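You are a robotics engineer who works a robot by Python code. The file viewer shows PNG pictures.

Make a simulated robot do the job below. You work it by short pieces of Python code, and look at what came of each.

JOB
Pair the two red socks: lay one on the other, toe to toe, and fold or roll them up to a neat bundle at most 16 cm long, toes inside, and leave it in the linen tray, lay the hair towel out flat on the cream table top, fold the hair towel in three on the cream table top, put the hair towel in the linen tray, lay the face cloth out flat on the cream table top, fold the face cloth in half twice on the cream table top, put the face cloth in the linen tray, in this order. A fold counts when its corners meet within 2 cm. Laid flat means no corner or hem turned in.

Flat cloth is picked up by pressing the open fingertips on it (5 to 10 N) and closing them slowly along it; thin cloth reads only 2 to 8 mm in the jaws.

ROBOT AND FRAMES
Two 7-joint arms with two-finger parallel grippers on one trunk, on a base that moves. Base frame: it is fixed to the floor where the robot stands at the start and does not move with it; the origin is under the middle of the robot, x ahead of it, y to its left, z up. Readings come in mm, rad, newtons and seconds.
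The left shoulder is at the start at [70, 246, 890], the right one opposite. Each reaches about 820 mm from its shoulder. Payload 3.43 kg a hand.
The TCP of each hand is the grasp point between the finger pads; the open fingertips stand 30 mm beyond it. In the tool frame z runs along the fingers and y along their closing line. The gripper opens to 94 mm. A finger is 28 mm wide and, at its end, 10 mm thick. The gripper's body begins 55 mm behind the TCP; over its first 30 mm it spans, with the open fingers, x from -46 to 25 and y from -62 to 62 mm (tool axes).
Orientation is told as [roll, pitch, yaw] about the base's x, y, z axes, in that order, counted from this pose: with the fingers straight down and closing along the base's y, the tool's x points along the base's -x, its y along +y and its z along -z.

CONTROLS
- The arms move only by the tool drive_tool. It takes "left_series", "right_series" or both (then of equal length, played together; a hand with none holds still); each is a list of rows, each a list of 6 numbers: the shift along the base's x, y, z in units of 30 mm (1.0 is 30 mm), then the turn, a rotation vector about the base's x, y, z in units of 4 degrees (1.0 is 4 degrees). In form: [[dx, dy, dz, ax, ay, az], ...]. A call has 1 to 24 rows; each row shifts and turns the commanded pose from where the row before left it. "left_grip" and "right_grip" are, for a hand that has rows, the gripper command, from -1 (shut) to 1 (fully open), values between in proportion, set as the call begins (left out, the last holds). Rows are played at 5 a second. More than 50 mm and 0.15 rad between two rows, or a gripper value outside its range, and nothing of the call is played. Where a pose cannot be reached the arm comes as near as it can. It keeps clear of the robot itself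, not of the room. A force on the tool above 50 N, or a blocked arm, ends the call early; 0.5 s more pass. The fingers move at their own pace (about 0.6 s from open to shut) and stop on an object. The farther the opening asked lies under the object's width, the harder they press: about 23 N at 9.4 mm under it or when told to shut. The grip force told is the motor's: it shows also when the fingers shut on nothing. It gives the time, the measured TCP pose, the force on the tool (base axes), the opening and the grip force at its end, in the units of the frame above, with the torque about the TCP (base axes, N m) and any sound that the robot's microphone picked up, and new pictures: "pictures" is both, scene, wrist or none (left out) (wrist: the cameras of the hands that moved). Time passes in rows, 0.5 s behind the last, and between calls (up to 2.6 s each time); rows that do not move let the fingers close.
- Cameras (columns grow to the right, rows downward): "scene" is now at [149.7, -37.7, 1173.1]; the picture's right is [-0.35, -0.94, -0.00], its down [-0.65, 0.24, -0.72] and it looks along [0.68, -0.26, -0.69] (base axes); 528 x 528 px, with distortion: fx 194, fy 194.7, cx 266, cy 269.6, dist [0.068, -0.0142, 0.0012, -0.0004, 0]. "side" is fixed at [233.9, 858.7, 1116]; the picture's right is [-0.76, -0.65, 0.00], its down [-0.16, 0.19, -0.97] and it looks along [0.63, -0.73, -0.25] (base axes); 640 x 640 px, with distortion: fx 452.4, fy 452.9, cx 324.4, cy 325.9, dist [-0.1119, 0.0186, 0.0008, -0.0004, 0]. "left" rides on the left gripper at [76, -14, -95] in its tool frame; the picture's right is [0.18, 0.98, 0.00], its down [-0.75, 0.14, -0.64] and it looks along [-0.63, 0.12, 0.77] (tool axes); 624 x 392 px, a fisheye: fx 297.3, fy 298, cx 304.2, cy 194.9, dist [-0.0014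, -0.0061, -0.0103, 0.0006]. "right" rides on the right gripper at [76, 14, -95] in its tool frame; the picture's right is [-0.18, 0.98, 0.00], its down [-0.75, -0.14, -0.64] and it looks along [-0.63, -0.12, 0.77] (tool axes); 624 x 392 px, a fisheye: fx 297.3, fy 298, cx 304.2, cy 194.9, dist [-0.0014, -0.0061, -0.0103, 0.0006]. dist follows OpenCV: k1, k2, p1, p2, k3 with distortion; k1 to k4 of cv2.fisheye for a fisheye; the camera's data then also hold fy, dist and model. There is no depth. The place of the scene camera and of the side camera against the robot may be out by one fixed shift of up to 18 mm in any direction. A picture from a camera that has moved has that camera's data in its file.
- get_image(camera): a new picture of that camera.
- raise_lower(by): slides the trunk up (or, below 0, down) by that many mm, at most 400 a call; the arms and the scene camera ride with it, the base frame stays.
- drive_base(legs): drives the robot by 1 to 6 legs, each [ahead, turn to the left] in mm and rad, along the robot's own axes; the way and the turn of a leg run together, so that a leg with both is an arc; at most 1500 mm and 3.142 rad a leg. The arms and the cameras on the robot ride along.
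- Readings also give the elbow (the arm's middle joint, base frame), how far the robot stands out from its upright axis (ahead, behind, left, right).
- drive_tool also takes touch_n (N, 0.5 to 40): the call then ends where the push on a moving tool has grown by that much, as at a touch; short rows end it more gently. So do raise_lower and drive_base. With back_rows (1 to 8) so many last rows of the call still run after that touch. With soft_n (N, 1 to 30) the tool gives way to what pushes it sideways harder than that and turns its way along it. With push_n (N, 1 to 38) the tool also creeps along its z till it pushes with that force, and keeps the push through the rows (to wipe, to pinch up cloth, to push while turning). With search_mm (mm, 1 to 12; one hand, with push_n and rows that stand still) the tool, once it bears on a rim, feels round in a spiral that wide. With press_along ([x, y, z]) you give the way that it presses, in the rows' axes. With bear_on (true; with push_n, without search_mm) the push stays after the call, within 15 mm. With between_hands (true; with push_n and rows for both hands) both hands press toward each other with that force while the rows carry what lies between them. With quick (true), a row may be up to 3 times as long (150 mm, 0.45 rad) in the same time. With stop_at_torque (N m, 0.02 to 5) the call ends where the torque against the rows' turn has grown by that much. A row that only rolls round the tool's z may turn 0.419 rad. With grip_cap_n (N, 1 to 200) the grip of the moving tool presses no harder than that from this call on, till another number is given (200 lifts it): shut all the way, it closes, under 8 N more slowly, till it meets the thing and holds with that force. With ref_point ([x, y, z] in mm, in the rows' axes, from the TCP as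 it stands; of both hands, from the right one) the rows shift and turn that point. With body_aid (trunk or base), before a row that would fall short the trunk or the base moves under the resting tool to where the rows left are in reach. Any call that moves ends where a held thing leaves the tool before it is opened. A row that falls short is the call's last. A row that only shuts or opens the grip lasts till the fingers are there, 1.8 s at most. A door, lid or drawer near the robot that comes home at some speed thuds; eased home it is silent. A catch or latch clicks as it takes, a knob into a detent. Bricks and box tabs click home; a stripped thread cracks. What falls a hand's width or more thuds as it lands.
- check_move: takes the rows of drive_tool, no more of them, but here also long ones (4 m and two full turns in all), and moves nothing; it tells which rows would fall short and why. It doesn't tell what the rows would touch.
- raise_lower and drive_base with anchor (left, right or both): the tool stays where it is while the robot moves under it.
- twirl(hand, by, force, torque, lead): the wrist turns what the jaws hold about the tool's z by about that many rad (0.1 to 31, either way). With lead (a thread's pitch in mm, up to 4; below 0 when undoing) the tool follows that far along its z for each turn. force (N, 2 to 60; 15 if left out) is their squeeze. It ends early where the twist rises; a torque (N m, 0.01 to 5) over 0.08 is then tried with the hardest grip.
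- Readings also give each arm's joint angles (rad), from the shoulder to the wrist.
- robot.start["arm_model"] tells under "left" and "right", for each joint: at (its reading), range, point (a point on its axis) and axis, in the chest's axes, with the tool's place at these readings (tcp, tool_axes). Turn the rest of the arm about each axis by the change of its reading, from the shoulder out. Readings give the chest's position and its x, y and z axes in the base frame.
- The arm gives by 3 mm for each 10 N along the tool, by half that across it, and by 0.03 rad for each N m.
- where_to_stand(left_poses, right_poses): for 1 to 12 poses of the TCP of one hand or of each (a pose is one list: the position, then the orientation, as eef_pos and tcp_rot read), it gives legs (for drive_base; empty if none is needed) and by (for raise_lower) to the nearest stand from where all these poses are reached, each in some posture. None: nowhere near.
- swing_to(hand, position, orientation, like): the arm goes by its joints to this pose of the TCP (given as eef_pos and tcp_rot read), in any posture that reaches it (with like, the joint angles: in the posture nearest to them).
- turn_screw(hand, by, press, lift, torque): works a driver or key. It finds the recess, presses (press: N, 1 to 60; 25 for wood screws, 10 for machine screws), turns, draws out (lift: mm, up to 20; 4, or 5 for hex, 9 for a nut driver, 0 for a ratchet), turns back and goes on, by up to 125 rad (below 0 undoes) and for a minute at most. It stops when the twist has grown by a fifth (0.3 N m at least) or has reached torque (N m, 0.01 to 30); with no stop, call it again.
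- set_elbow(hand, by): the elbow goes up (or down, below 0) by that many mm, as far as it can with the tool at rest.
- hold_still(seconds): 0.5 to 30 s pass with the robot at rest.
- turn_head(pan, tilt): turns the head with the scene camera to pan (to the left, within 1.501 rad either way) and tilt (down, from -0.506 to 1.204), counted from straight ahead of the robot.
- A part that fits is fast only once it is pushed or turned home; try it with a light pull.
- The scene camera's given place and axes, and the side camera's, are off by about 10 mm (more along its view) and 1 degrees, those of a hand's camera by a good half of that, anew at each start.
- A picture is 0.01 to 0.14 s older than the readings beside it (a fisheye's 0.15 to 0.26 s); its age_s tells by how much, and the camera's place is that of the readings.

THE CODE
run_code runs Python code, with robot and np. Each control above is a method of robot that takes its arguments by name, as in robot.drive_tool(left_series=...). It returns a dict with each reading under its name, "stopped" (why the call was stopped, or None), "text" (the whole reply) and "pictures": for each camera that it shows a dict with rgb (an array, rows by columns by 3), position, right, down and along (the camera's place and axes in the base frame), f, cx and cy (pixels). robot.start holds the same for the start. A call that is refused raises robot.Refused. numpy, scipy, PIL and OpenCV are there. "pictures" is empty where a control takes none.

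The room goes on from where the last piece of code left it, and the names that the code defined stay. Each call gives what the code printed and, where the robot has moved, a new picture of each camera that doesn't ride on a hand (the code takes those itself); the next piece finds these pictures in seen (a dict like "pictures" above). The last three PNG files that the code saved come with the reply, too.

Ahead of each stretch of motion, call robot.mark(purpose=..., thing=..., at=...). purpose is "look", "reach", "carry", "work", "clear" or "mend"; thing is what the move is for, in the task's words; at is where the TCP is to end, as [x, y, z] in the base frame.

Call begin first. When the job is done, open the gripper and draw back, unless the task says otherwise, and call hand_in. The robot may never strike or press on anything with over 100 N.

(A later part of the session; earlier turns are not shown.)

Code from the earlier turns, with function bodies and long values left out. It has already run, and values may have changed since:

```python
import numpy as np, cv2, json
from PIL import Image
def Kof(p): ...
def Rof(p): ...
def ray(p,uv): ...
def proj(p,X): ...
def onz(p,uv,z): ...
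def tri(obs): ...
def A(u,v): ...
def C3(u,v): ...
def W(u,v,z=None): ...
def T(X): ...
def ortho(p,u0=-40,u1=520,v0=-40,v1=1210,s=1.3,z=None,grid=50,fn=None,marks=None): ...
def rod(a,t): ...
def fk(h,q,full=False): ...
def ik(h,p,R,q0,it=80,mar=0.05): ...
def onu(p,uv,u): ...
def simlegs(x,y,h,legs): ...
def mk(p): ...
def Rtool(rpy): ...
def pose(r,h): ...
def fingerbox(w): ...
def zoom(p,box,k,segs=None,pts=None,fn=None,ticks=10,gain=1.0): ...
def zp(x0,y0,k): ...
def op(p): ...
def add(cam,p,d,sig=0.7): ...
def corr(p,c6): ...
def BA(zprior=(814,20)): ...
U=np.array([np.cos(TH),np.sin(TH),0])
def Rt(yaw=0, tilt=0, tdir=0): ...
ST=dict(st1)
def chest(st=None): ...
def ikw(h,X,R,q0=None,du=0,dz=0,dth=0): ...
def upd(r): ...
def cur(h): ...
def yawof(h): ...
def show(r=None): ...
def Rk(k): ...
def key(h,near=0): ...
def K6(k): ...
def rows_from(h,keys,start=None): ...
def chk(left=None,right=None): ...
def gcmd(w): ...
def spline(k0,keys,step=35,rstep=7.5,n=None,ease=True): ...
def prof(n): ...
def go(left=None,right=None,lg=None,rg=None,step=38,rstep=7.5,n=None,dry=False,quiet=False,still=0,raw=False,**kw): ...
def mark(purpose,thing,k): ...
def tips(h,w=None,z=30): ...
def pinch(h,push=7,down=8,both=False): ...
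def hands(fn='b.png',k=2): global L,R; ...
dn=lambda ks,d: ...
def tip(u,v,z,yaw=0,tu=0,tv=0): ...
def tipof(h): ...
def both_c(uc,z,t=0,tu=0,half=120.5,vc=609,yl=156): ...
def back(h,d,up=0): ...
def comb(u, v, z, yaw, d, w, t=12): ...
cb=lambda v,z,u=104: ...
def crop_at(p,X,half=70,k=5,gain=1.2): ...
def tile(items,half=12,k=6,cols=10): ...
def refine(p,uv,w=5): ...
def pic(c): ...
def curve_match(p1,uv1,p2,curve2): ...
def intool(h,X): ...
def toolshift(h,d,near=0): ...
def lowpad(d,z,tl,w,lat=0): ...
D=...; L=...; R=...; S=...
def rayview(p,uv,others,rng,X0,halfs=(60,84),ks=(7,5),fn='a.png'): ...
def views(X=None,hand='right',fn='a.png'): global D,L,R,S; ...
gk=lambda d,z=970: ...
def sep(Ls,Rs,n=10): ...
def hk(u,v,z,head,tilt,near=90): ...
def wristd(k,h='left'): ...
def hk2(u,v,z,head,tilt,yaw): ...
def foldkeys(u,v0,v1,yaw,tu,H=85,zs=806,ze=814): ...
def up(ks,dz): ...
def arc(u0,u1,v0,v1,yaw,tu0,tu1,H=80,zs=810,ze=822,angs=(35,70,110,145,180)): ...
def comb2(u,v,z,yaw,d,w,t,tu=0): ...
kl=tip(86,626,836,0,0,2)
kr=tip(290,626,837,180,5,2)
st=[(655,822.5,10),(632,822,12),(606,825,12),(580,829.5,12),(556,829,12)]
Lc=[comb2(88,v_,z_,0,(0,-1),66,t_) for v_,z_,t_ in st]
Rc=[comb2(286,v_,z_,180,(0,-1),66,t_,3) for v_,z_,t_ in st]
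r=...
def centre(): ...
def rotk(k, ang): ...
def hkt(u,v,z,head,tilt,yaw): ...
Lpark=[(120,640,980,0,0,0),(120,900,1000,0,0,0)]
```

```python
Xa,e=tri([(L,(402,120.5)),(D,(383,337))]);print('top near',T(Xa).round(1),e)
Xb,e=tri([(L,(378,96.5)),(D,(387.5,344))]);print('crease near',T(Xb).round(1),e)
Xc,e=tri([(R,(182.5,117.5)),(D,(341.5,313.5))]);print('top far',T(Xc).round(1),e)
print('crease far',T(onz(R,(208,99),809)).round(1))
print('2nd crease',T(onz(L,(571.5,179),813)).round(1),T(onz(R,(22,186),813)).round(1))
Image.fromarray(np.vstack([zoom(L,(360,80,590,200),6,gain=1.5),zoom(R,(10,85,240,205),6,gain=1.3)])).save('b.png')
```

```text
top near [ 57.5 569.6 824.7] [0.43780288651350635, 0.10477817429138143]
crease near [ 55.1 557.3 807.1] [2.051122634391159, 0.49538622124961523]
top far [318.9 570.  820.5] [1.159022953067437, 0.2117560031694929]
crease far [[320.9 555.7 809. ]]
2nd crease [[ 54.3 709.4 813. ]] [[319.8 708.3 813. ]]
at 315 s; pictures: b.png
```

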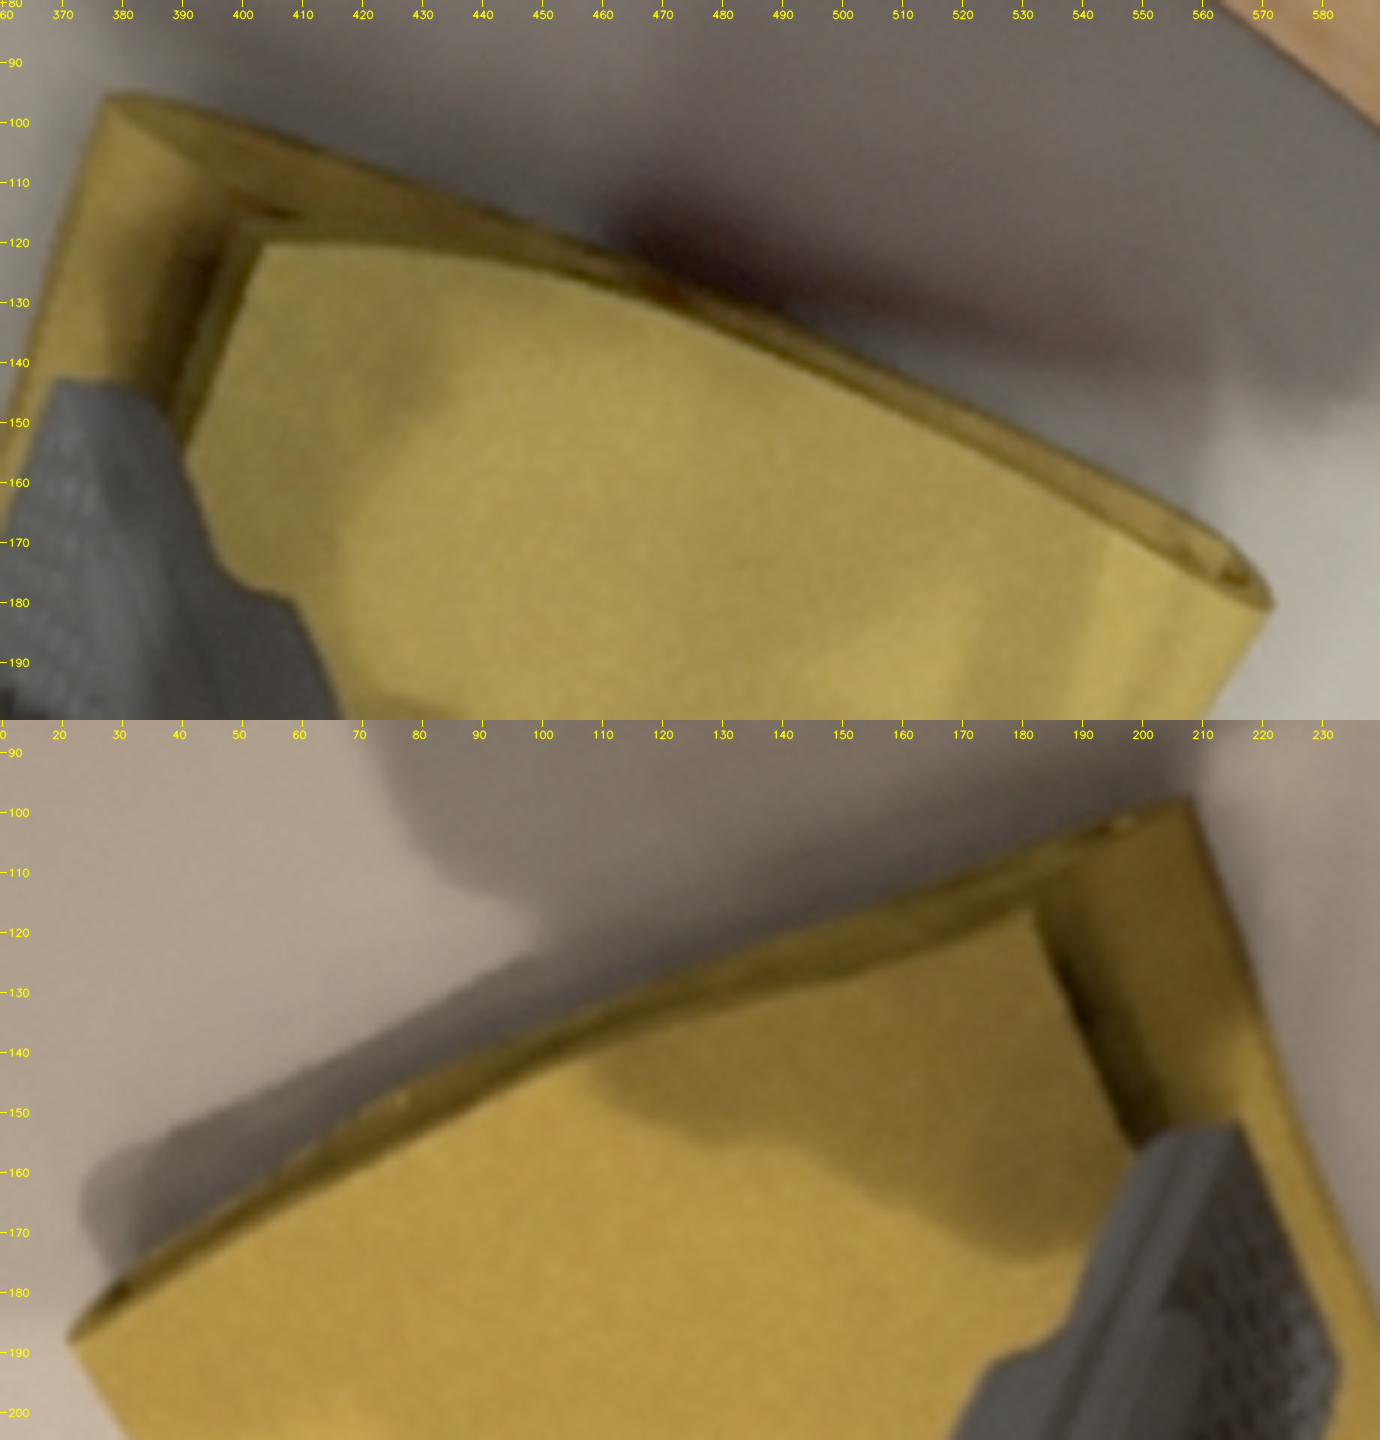

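```python
robot.hold_still(seconds=1.0)
Lk=[tip(92,545,852,0,0,-7),tip(96,612,852,0,0,0),tip(97,633,826,0,0,0)];Rk_=[tip(283,545,852,180,2,-7),tip(279,612,852,180,0,0),tip(278,633,826,180,0,0)]
r=go(left=Lk,right=Rk_,dry=True,step=24)
if 'every row' in r['text']:
    mark('reach','hair towel',Lk[-1]-[0,0,10,0,0,0])
    r=go(left=Lk,right=Rk_,step=24,lg=70,rg=70,quiet=True)
    r=pinch('left',push=8,down=6,both=True)
    views(W(200,620,820),'left');hands()
    Image.fromarray(np.vstack([ortho(R,190,370,450,830,3,z=818),ortho(L,10,190,450,830,3,z=818)])).save('c.png')
    Image.fromarray(zoom(D,(285,295,405,365),12,gain=1.2,pts=[W(54,v_,z_) for v_ in(560,600,650,700) for z_ in(800,820)])).save('a.png')
```

```text
7 rows: every row is in reach
touch [array([ 96.6, 633. , 843.6]), array([278. , 634.7, 844. ])] [[0.1, -0.3, 2.0], [0.4, -0.6, 0.9]] True
L uvz [ 95.5 632.7 841. ] yaw,tilt,dir [  0.5   0.4 -73.5] w 18.5 gf 21.9 F [0.4, -2.0, 7.7] q [ 1.57  0.05  1.06  1.65 -1.27 -1.24  1.69] elb [1.000e+00 9.130e+02 1.193e+03]
R uvz [276.5 634.1 840.8] yaw,tilt,dir [179.8   0.5  12.4] w 18.8 gf 22.6 F [1.0, 0.1, 8.5] q [1.15 0.43 1.66 1.3  0.72 1.66 0.66] elb [ 117.  346. 1099.]
stopped: None clock 322.8
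left joints allow a turn about the tool's z of: [4.712, -1.745]
right joints allow a turn about the tool's z of: [2.967, -3.84]
at 323 s; pictures: scene, side, b.png, c.png, a.png
```

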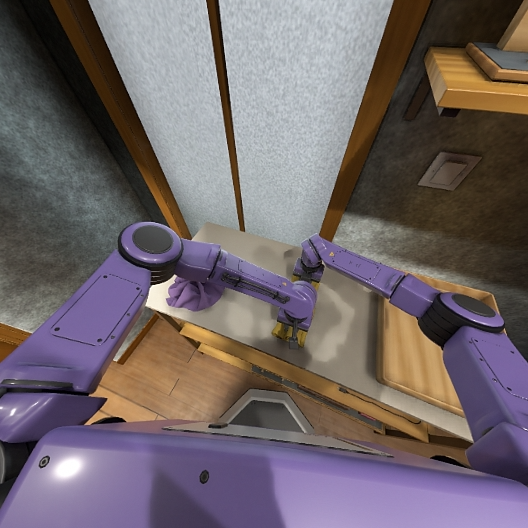

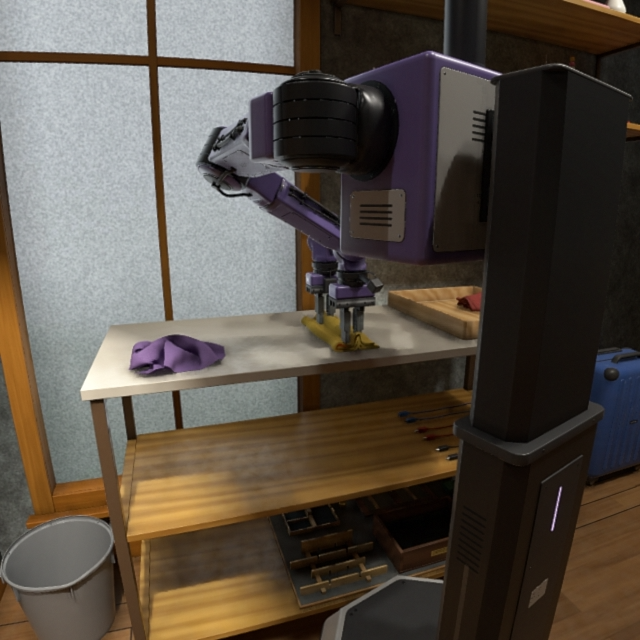

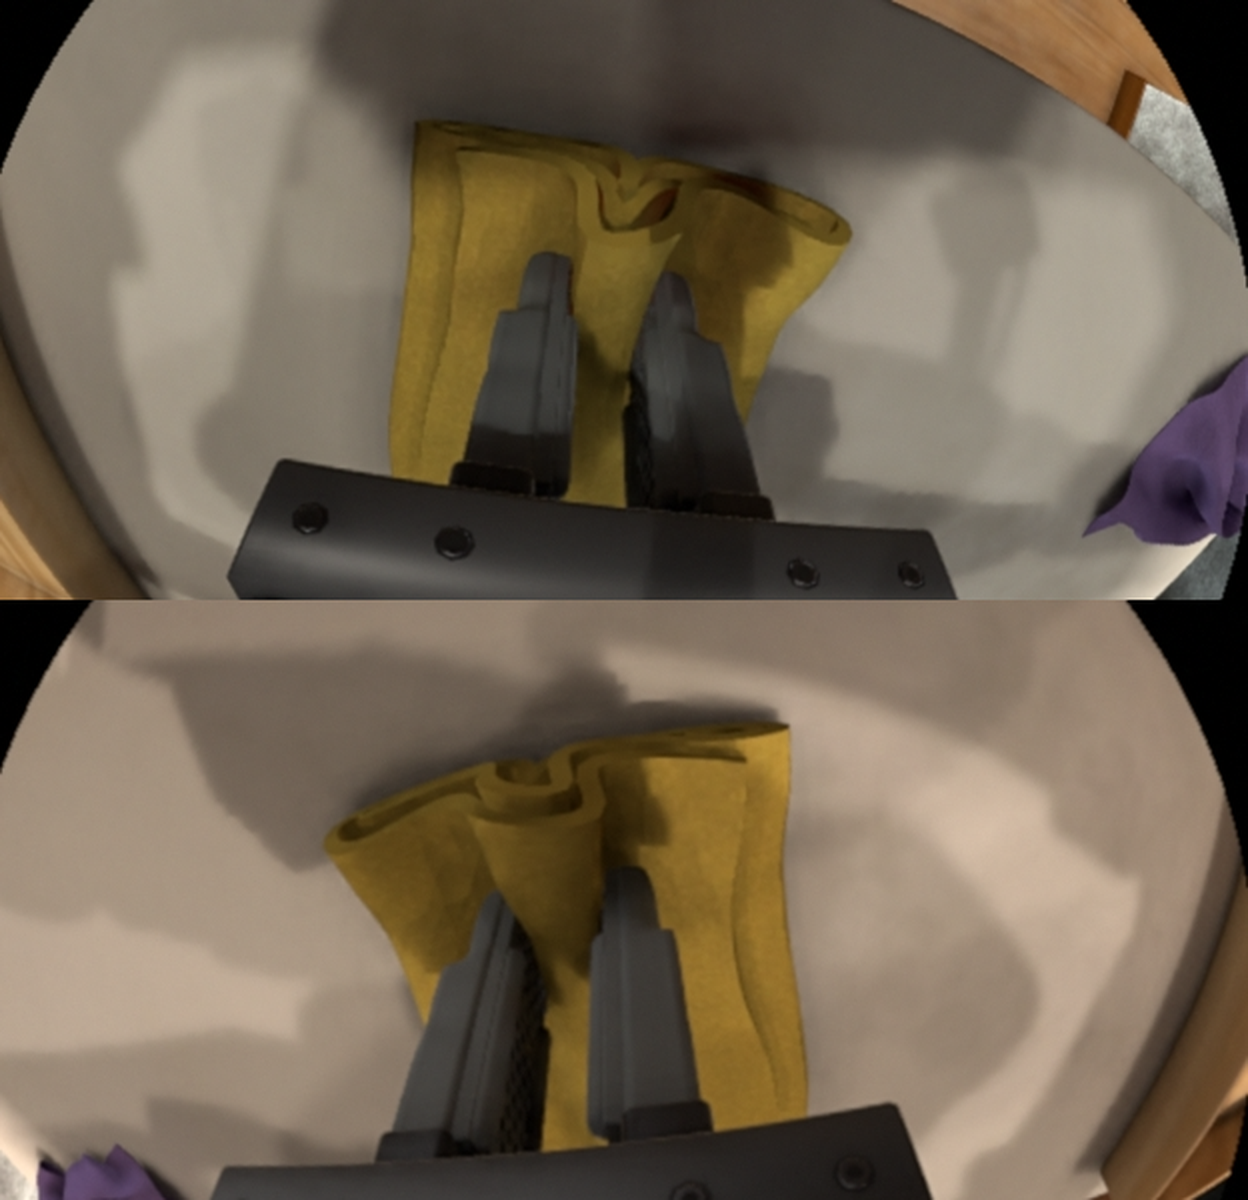

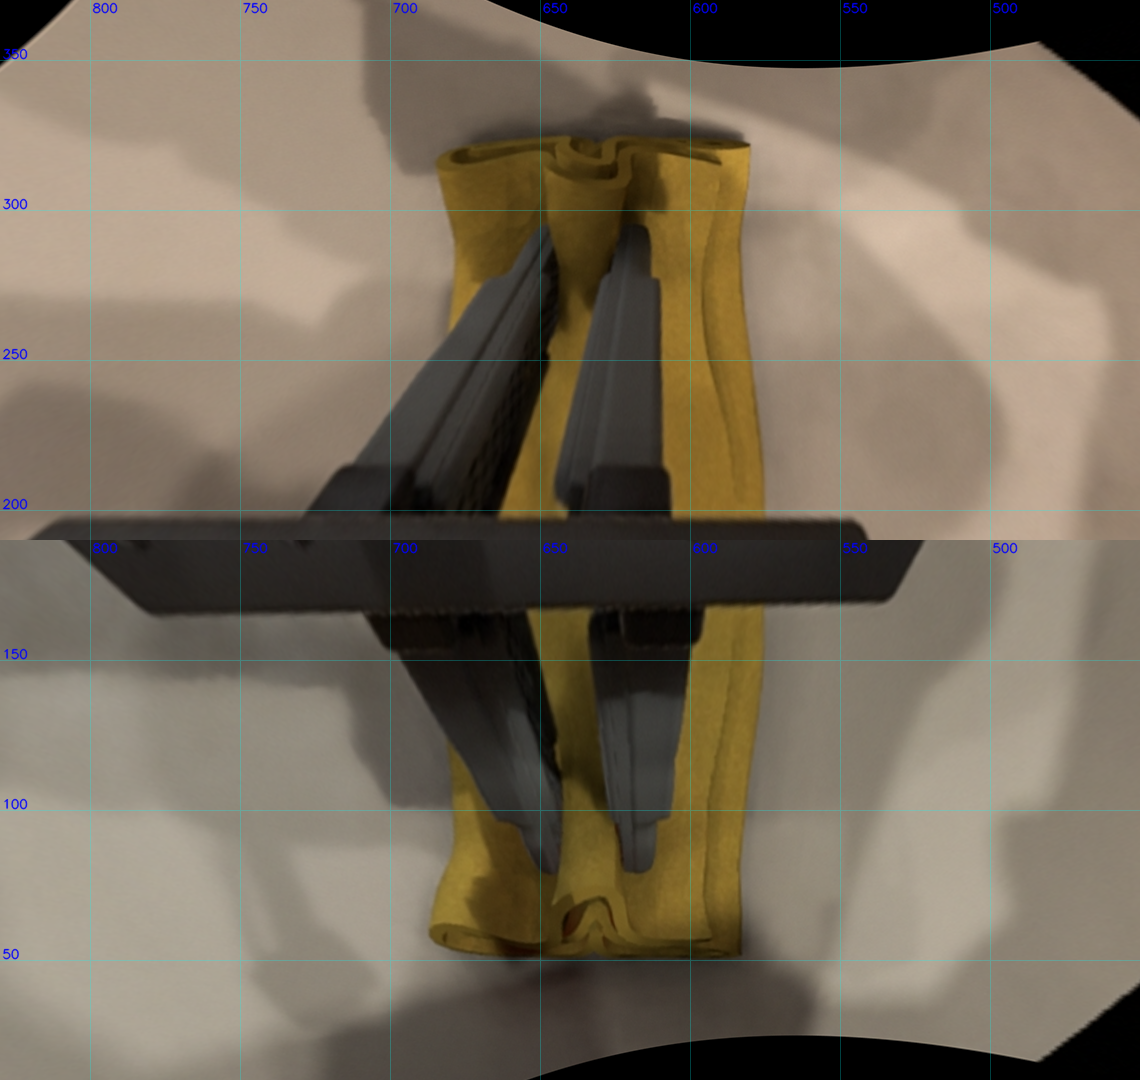

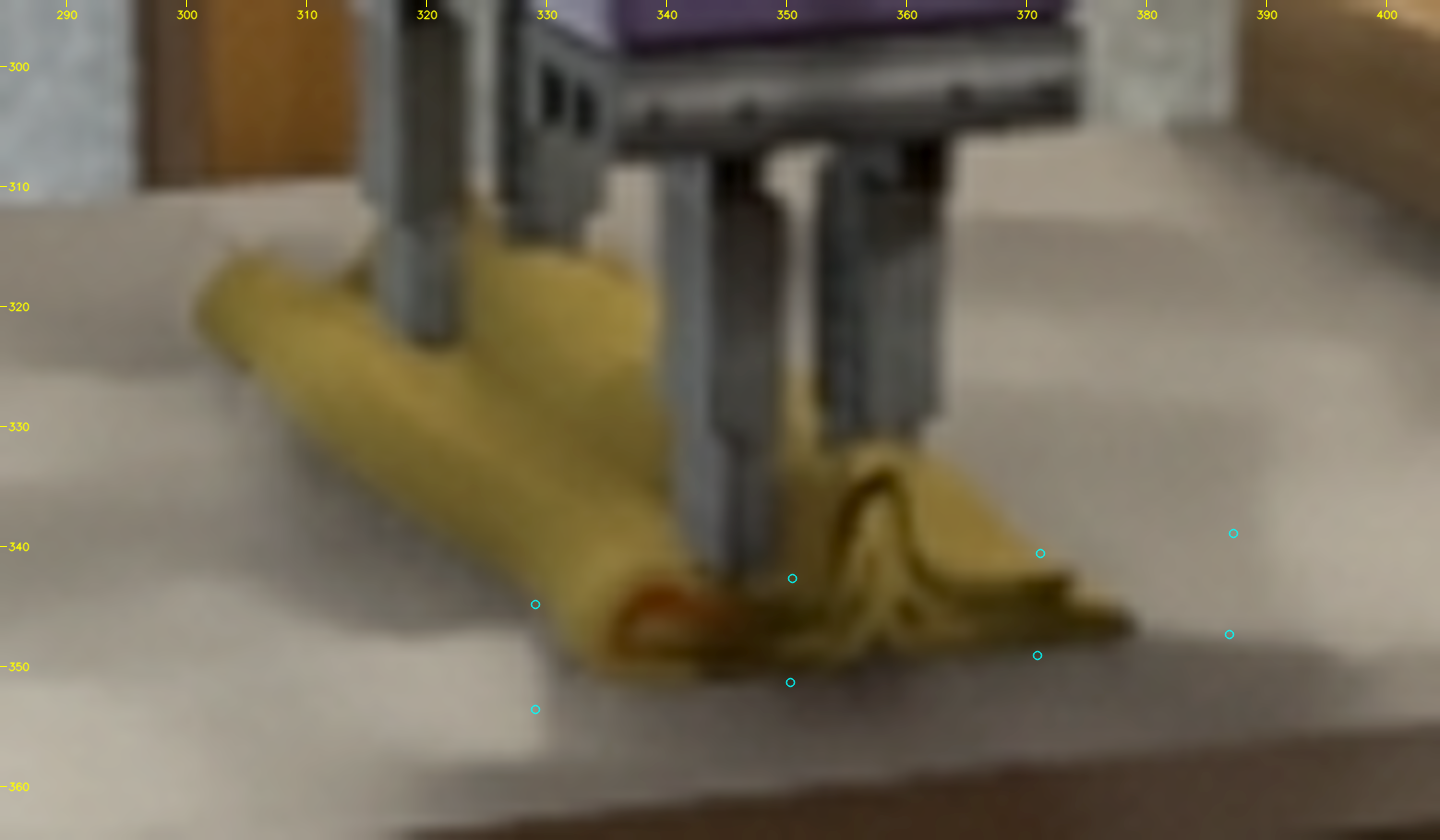

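```python
kl=key('left',0);kr=key('right',180)
def pair(c,ang,z,gap=181.0):
    a_=np.radians(ang);d_=np.array([np.cos(a_),np.sin(a_)])*gap/2
    return np.r_[np.array(c)-d_,z,ang,0,0],np.r_[np.array(c)+d_,z,180+ang,0,0]
for ang in(-32,-40,-48):
    l0=kl.copy();l0[2]=955;r0=kr.copy();r0[2]=955
    l1,r1=pair((145,192),-90,955);l2,r2=pair((145,192),-90,848)
    Lq=[l0]+list(np.linspace(l0,rotk(l1,ang),4)[1:])+[rotk(l2,ang)];Rq=[r0]+list(np.linspace(r0,rotk(r1,ang),4)[1:])+[rotk(r2,ang)]
    print(ang,rotk(l0,-ang).round(),rotk(r0,-ang).round(),end=' ');chk(left=Lq,right=Rq)
```

```text
-32 [ 63. 424. 955. -31.  -0.  -0.] [217. 330. 955. 148.   0.  -0.] left hand would fall short: row 5 (row 5: the arm would meet the robot's body; short by 59.0 mm and 0.0 rad; no clear posture reaches the last pose from here; it does with the base 100.0 mm ahead and 0.0 to the left and the trunk moved by -300.0; it does with the tool turned by [-0.367, -0.384, 0.0] rad about the base axes; with body_aid the robot looks for a place from which the rows are in reach)
-40 [ 37. 378. 955. -39.  -0.  -0.] [176. 262. 955. 140.   0.  -0.] every row is in reach
-48 [  5. 335. 955. -47.  -0.  -0.] [127. 201. 955. 132.   0.  -0.] every row is in reach
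at 323 s; pictures: scene, side
```

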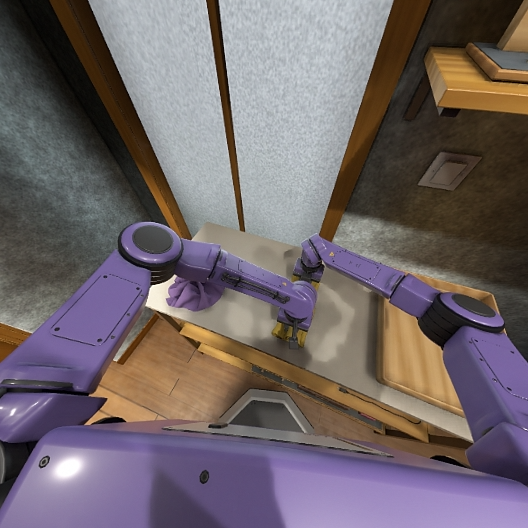

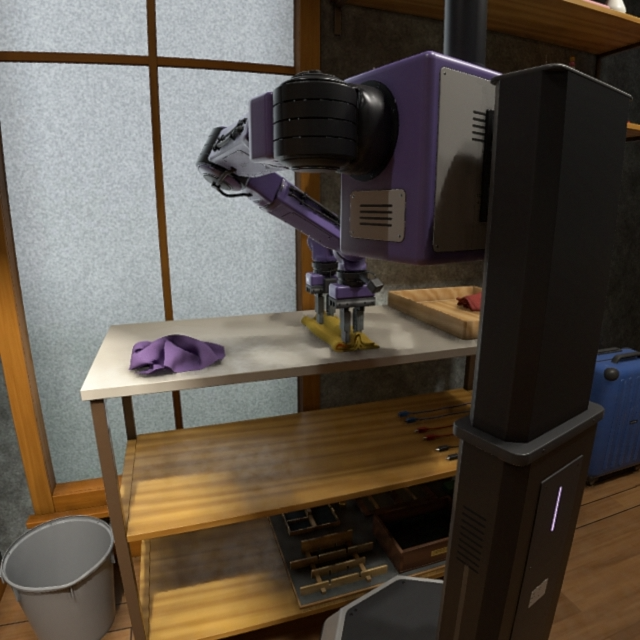

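```python
l0=np.r_[kl[:2],950,0,0,0];r0=np.r_[kr[:2],950,180,0,0]
mark('carry','hair towel',pair((145,192),-90,848)[1])
r=go(left=[l0],right=[r0],step=24,grip_cap_n=200)
views(W(200,620,890),'left');hands()
```

```text
L uvz [ 96.2 633.5 945.5] yaw,tilt,dir [-0.4  0.3 89.6] w 18.2 gf 21.1 F [1.2, -0.4, -0.1] q [ 1.79  0.11  1.18  1.78 -1.03 -1.39  1.71] elb [  -9.  924. 1264.]
R uvz [278.5 633.5 947.3] yaw,tilt,dir [-179.9    0.5 -139.3] w 18.2 gf 20.8 F [-1.0, -0.2, -1.0] q [1.35 0.49 1.66 1.44 0.79 1.87 0.61] elb [ 132.  334. 1156.]
stopped: None clock 324.5
left joints allow a turn about the tool's z of: [5.061, -1.745]
right joints allow a turn about the tool's z of: [3.142, -3.665]
at 325 s; pictures: scene, side, a.png, b.png
```

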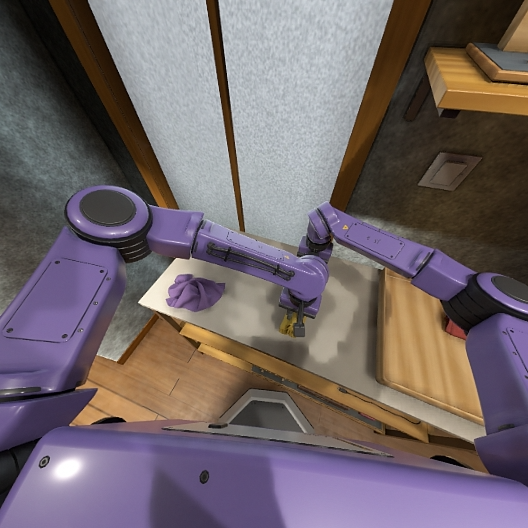

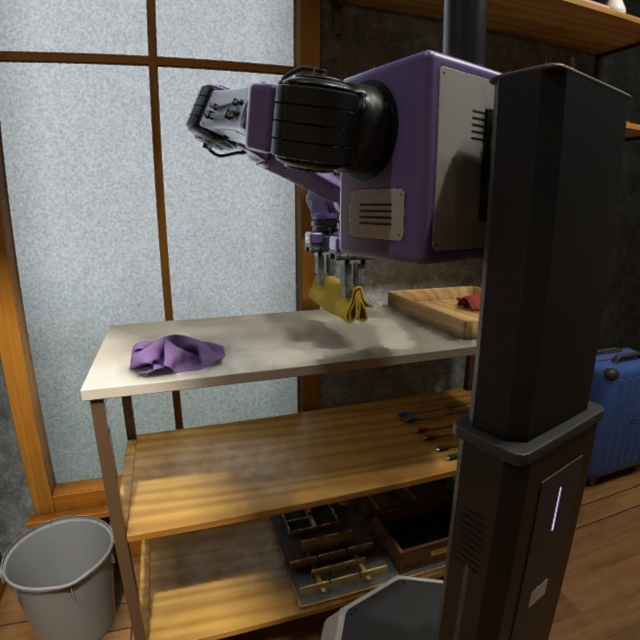

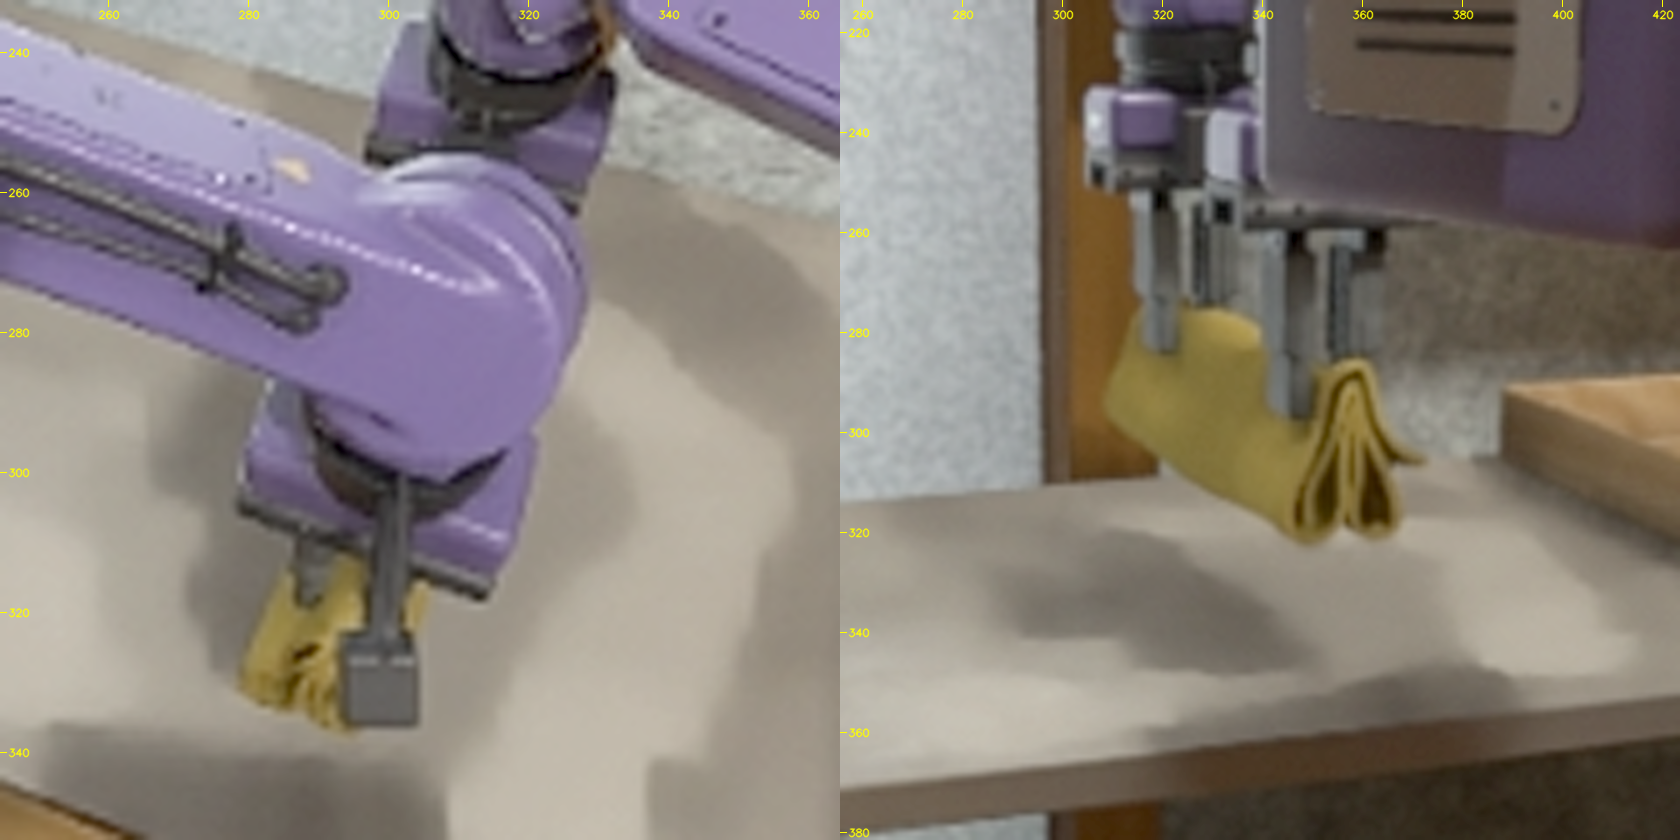

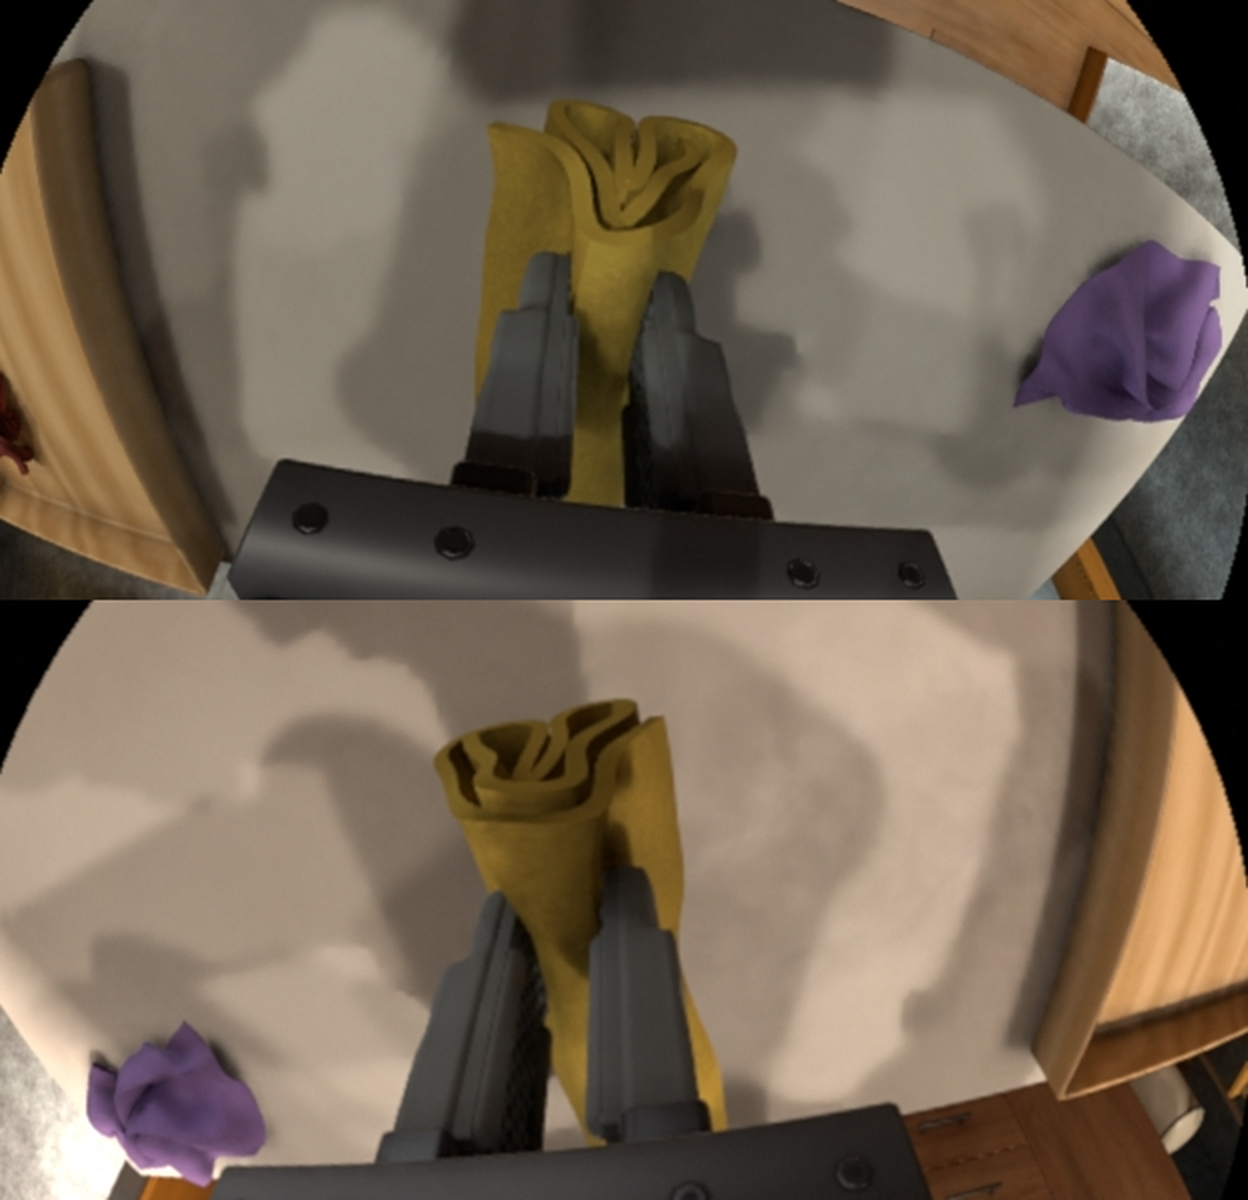

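```python
r=upd(robot.drive_base(legs=[[0,-0.75]]));show(r);print(centre())
kl=key('left',-45);kr=key('right',135)
c0=(kl[:2]+kr[:2])/2;a0=np.degrees(np.arctan2(*(kr[:2]-kl[:2])[::-1]));gap=np.linalg.norm(kr[:2]-kl[:2]);print(c0,a0,gap)
ps_=[pair(c0+(np.array([145,208])-c0)*f_,a0+(-90-a0)*f_,z_,gap) for f_,z_ in((0.33,948),(0.66,948),(1,944))]
Lq=[p_[0] for p_ in ps_];Rq=[p_[1] for p_ in ps_]
if r['stopped'] is None:
  r=go(left=Lq,right=Rq,dry=True,step=24,rstep=6)
  if 'every row' in r['text']:
    r=go(left=Lq,right=Rq,step=24,rstep=6)
views(W(145,200,890),'left');hands()
```

```text
L uvz [ 26.  362.2 945.7] yaw,tilt,dir [-43.5   0.2  60.5] w 17.7 gf 20.0 F [1.1, -1.0, 0.1] q [ 1.79  0.11  1.18  1.78 -1.03 -1.39  1.71] elb [ 151.  645. 1261.]
R uvz [161.1 237.9 946.6] yaw,tilt,dir [137.2   0.7 175.1] w 15.3 gf 21.9 F [0.0, 2.5, -1.4] q [1.35 0.49 1.66 1.43 0.79 1.87 0.61] elb [-154.  117. 1154.]
stopped: None clock 327.4
(array([-285.24748774,  588.93614713]), np.float64(-27.451102939584914))
[ 93.52878798 300.0584127 ] -42.622047156554466 183.57758577778492
10 rows: every row is in reach
L uvz [144.3 299.8 944. ] yaw,tilt,dir [ -90.     0.2 -123.7] w 16.0 gf 15.9 F [-1.2, -2.2, -0.2] q [ 1.61  0.05  1.31  1.25 -0.98 -1.59  0.56] elb [ 144.  627. 1205.]
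R uvz [143.3 116.3 944. ] yaw,tilt,dir [ 90.2   0.3 -26.4] w 14.4 gf 19.3 F [1.3, 1.7, -0.5] q [1.31 0.65 1.77 1.32 0.75 1.89 1.13] elb [-190.   89. 1146.]
stopped: None clock 329.9
left joints allow a turn about the tool's z of: [3.665, -2.967]
right joints allow a turn about the tool's z of: [2.269, -4.189]
at 330 s; pictures: scene, side, a.png, b.png
```

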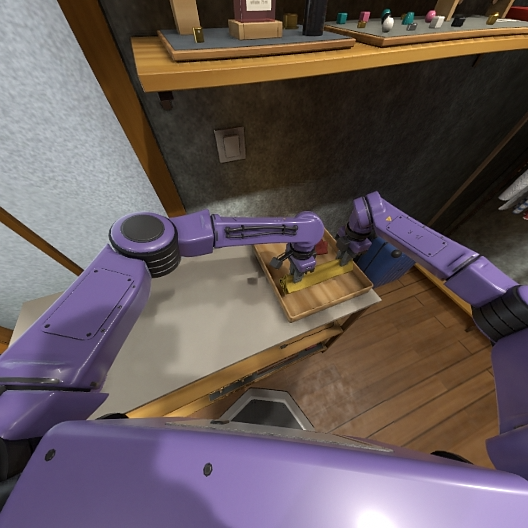

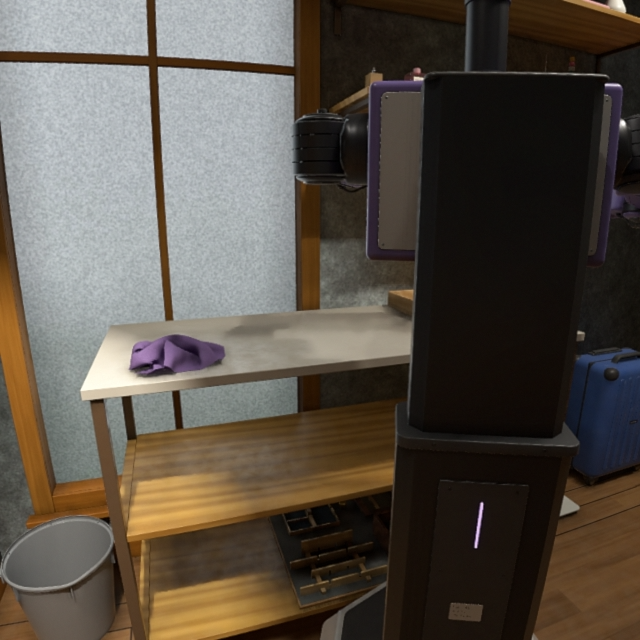

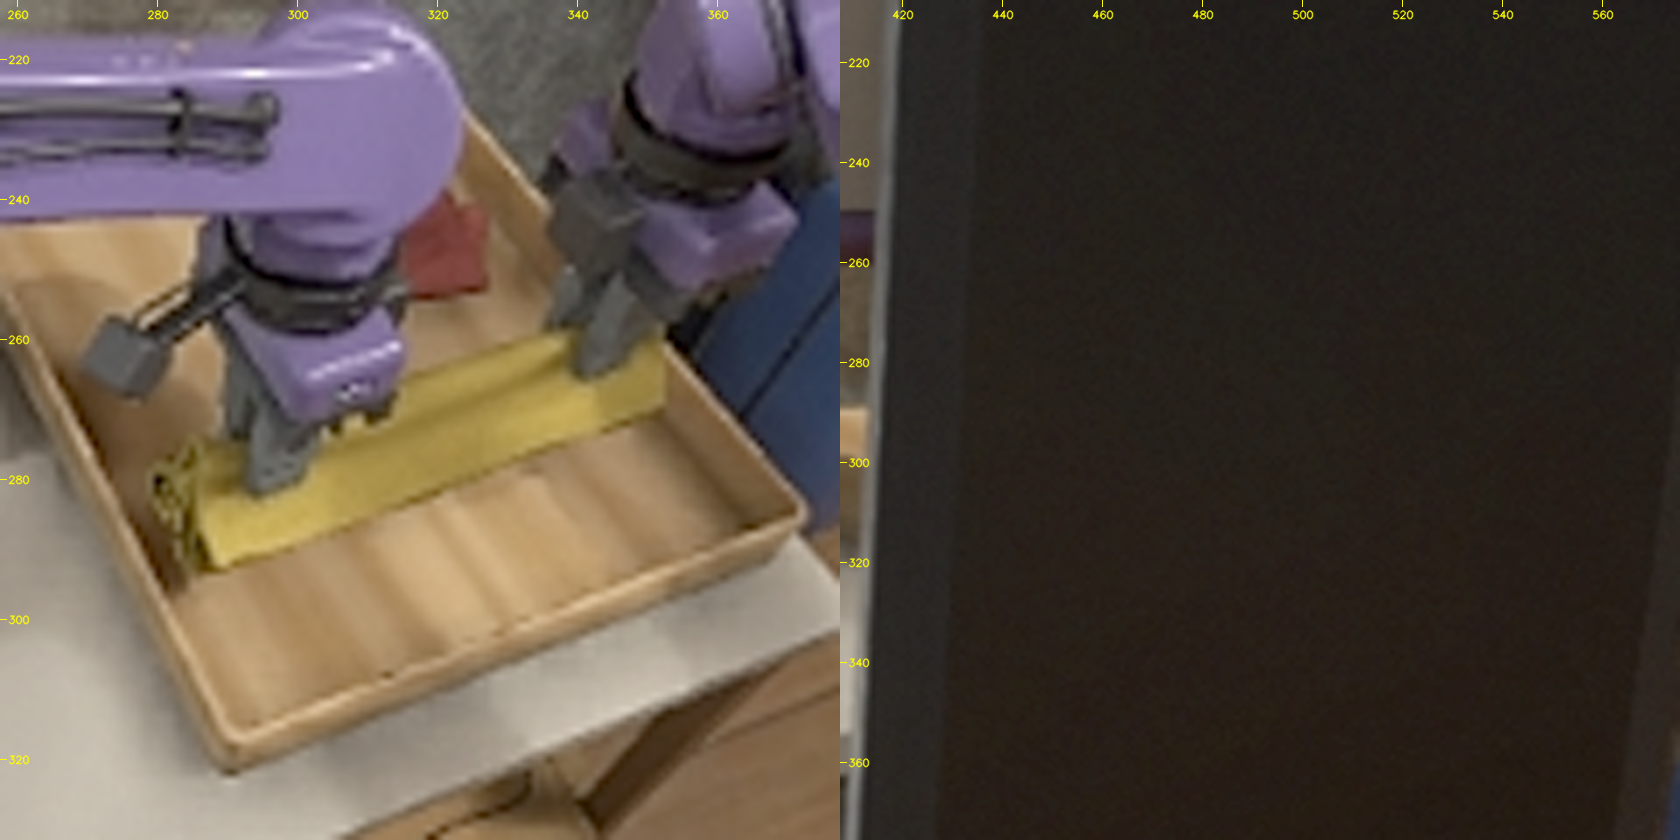

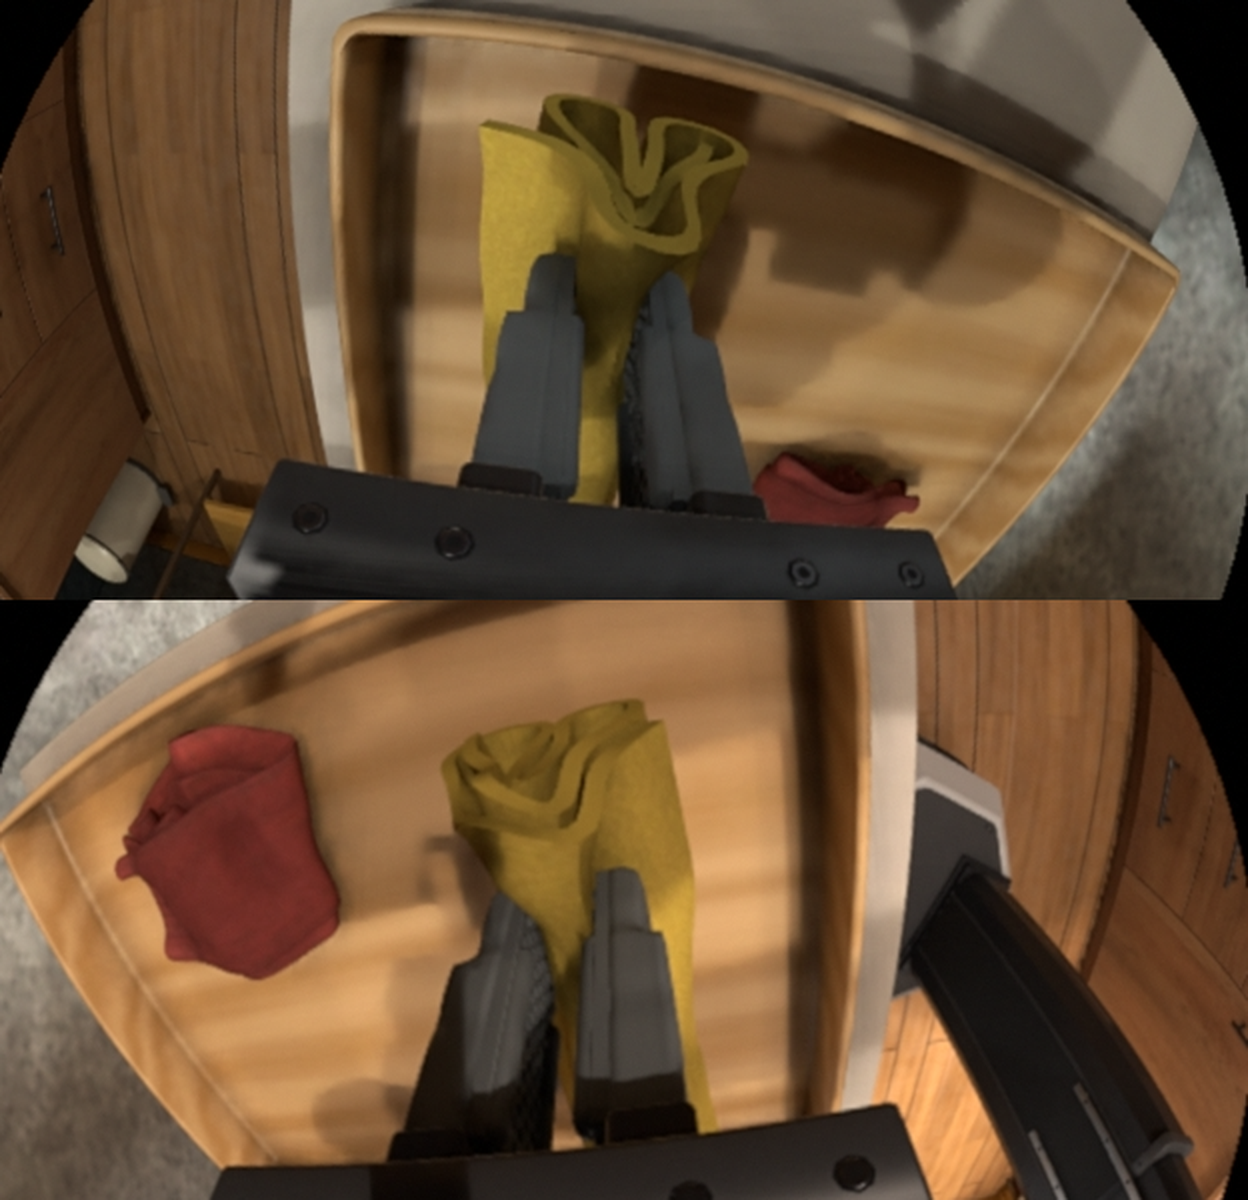

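```python
Image.fromarray(np.hstack([ortho(L,0,470,190,400,2,z=808),ortho(R,0,470,0,190,2,z=808),ortho(S,0,470,0,400,2,z=848)])).save('c.png')
print('left end',T(tri([(L,(241,60.5)),(S,(288,293))])[0]).round(1))
print(T(onz(L,[(280,47.5),(345,58)],860)).round(1),T(onz(R,[(310,50),(250,62)],860)).round(1))
```

```text
left end [106.9 341.6 902.2]
[[123.3 341.3 860. ]
 [163.8 342.3 860. ]] [[124.7  75.4 860. ]
 [161.1  75.3 860. ]]
at 330 s; pictures: c.png
```

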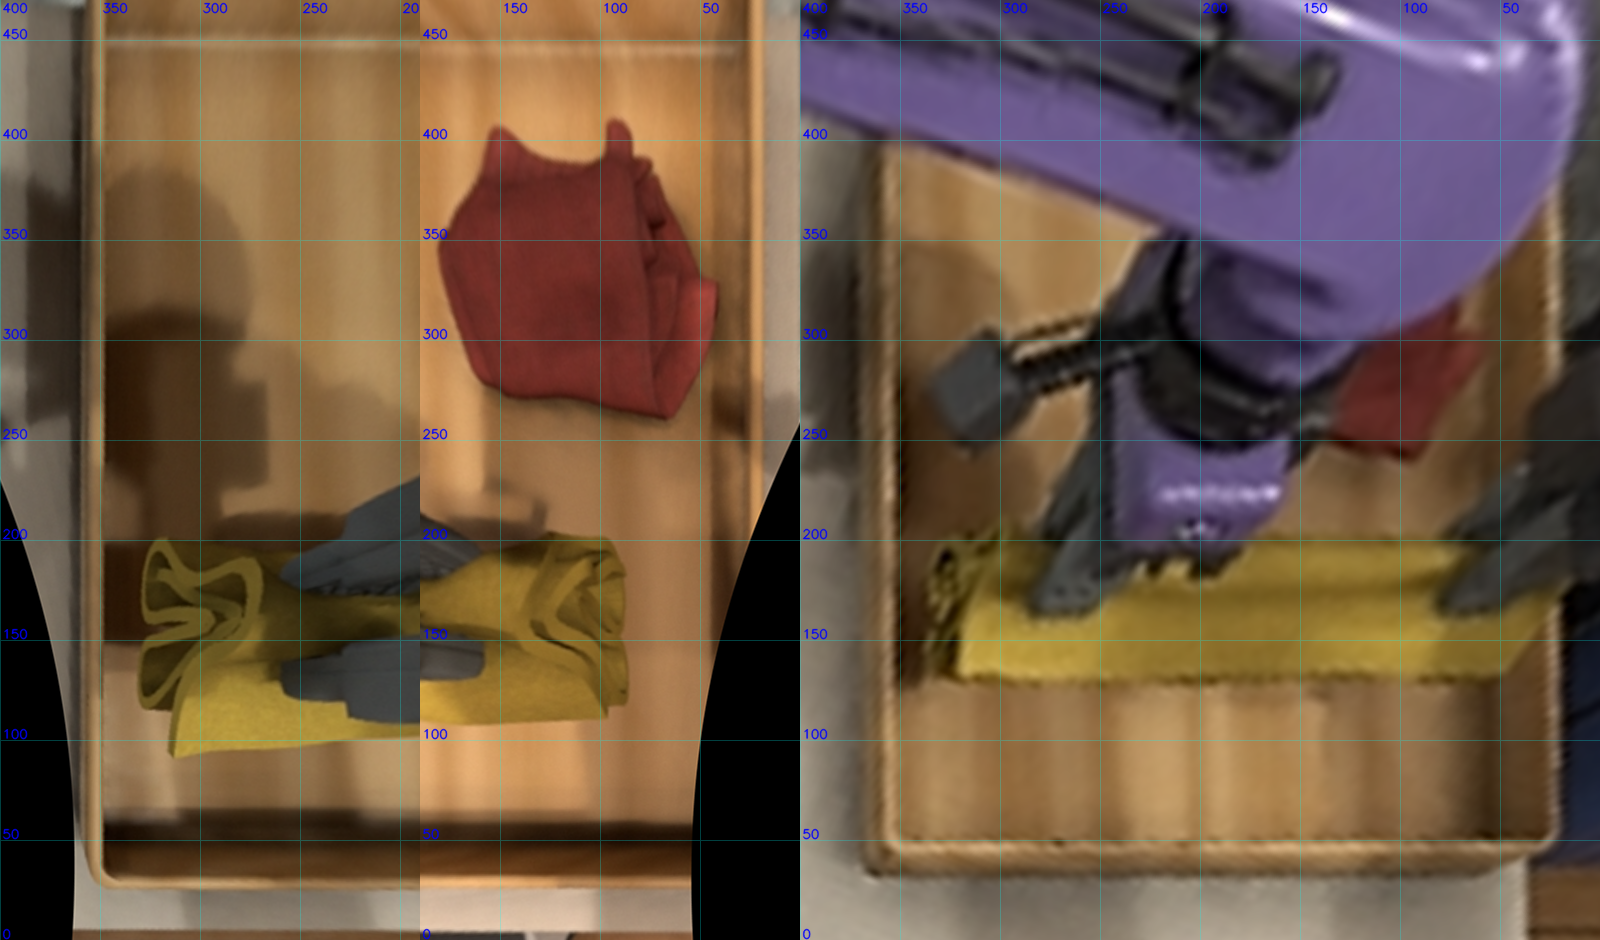

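```python
ps_=[pair((145,v_),-90,z_,181) for v_,z_ in((212,915),(210,895),(192,888),(172,880),(186,872))]
Lq=[p_[0] for p_ in ps_];Rq=[p_[1] for p_ in ps_]
r=go(left=Lq,right=Rq,dry=True,step=9)
if 'every row' in r['text']:
    r=go(left=Lq,right=Rq,step=9)
    hands()
```

```text
14 rows: every row is in reach
L uvz [146.  276.1 871.4] yaw,tilt,dir [ -89.7    0.2 -134.7] w 16.0 gf 15.6 F [-0.4, 0.5, -0.1] q [ 1.46 -0.09  1.25  1.   -1.06 -1.48  0.44] elb [ 119.  594. 1164.]
R uvz [144.4  95.  871.4] yaw,tilt,dir [89.9  0.   0. ] w 14.3 gf 19.2 F [-0.4, 0.9, -0.2] q [1.19 0.61 1.77 1.16 0.77 1.72 1.12] elb [-187.  101. 1116.]
stopped: None clock 333.2
left joints allow a turn about the tool's z of: [3.491, -2.793]
right joints allow a turn about the tool's z of: [2.269, -4.189]
at 333 s; pictures: scene, side, b.png
```

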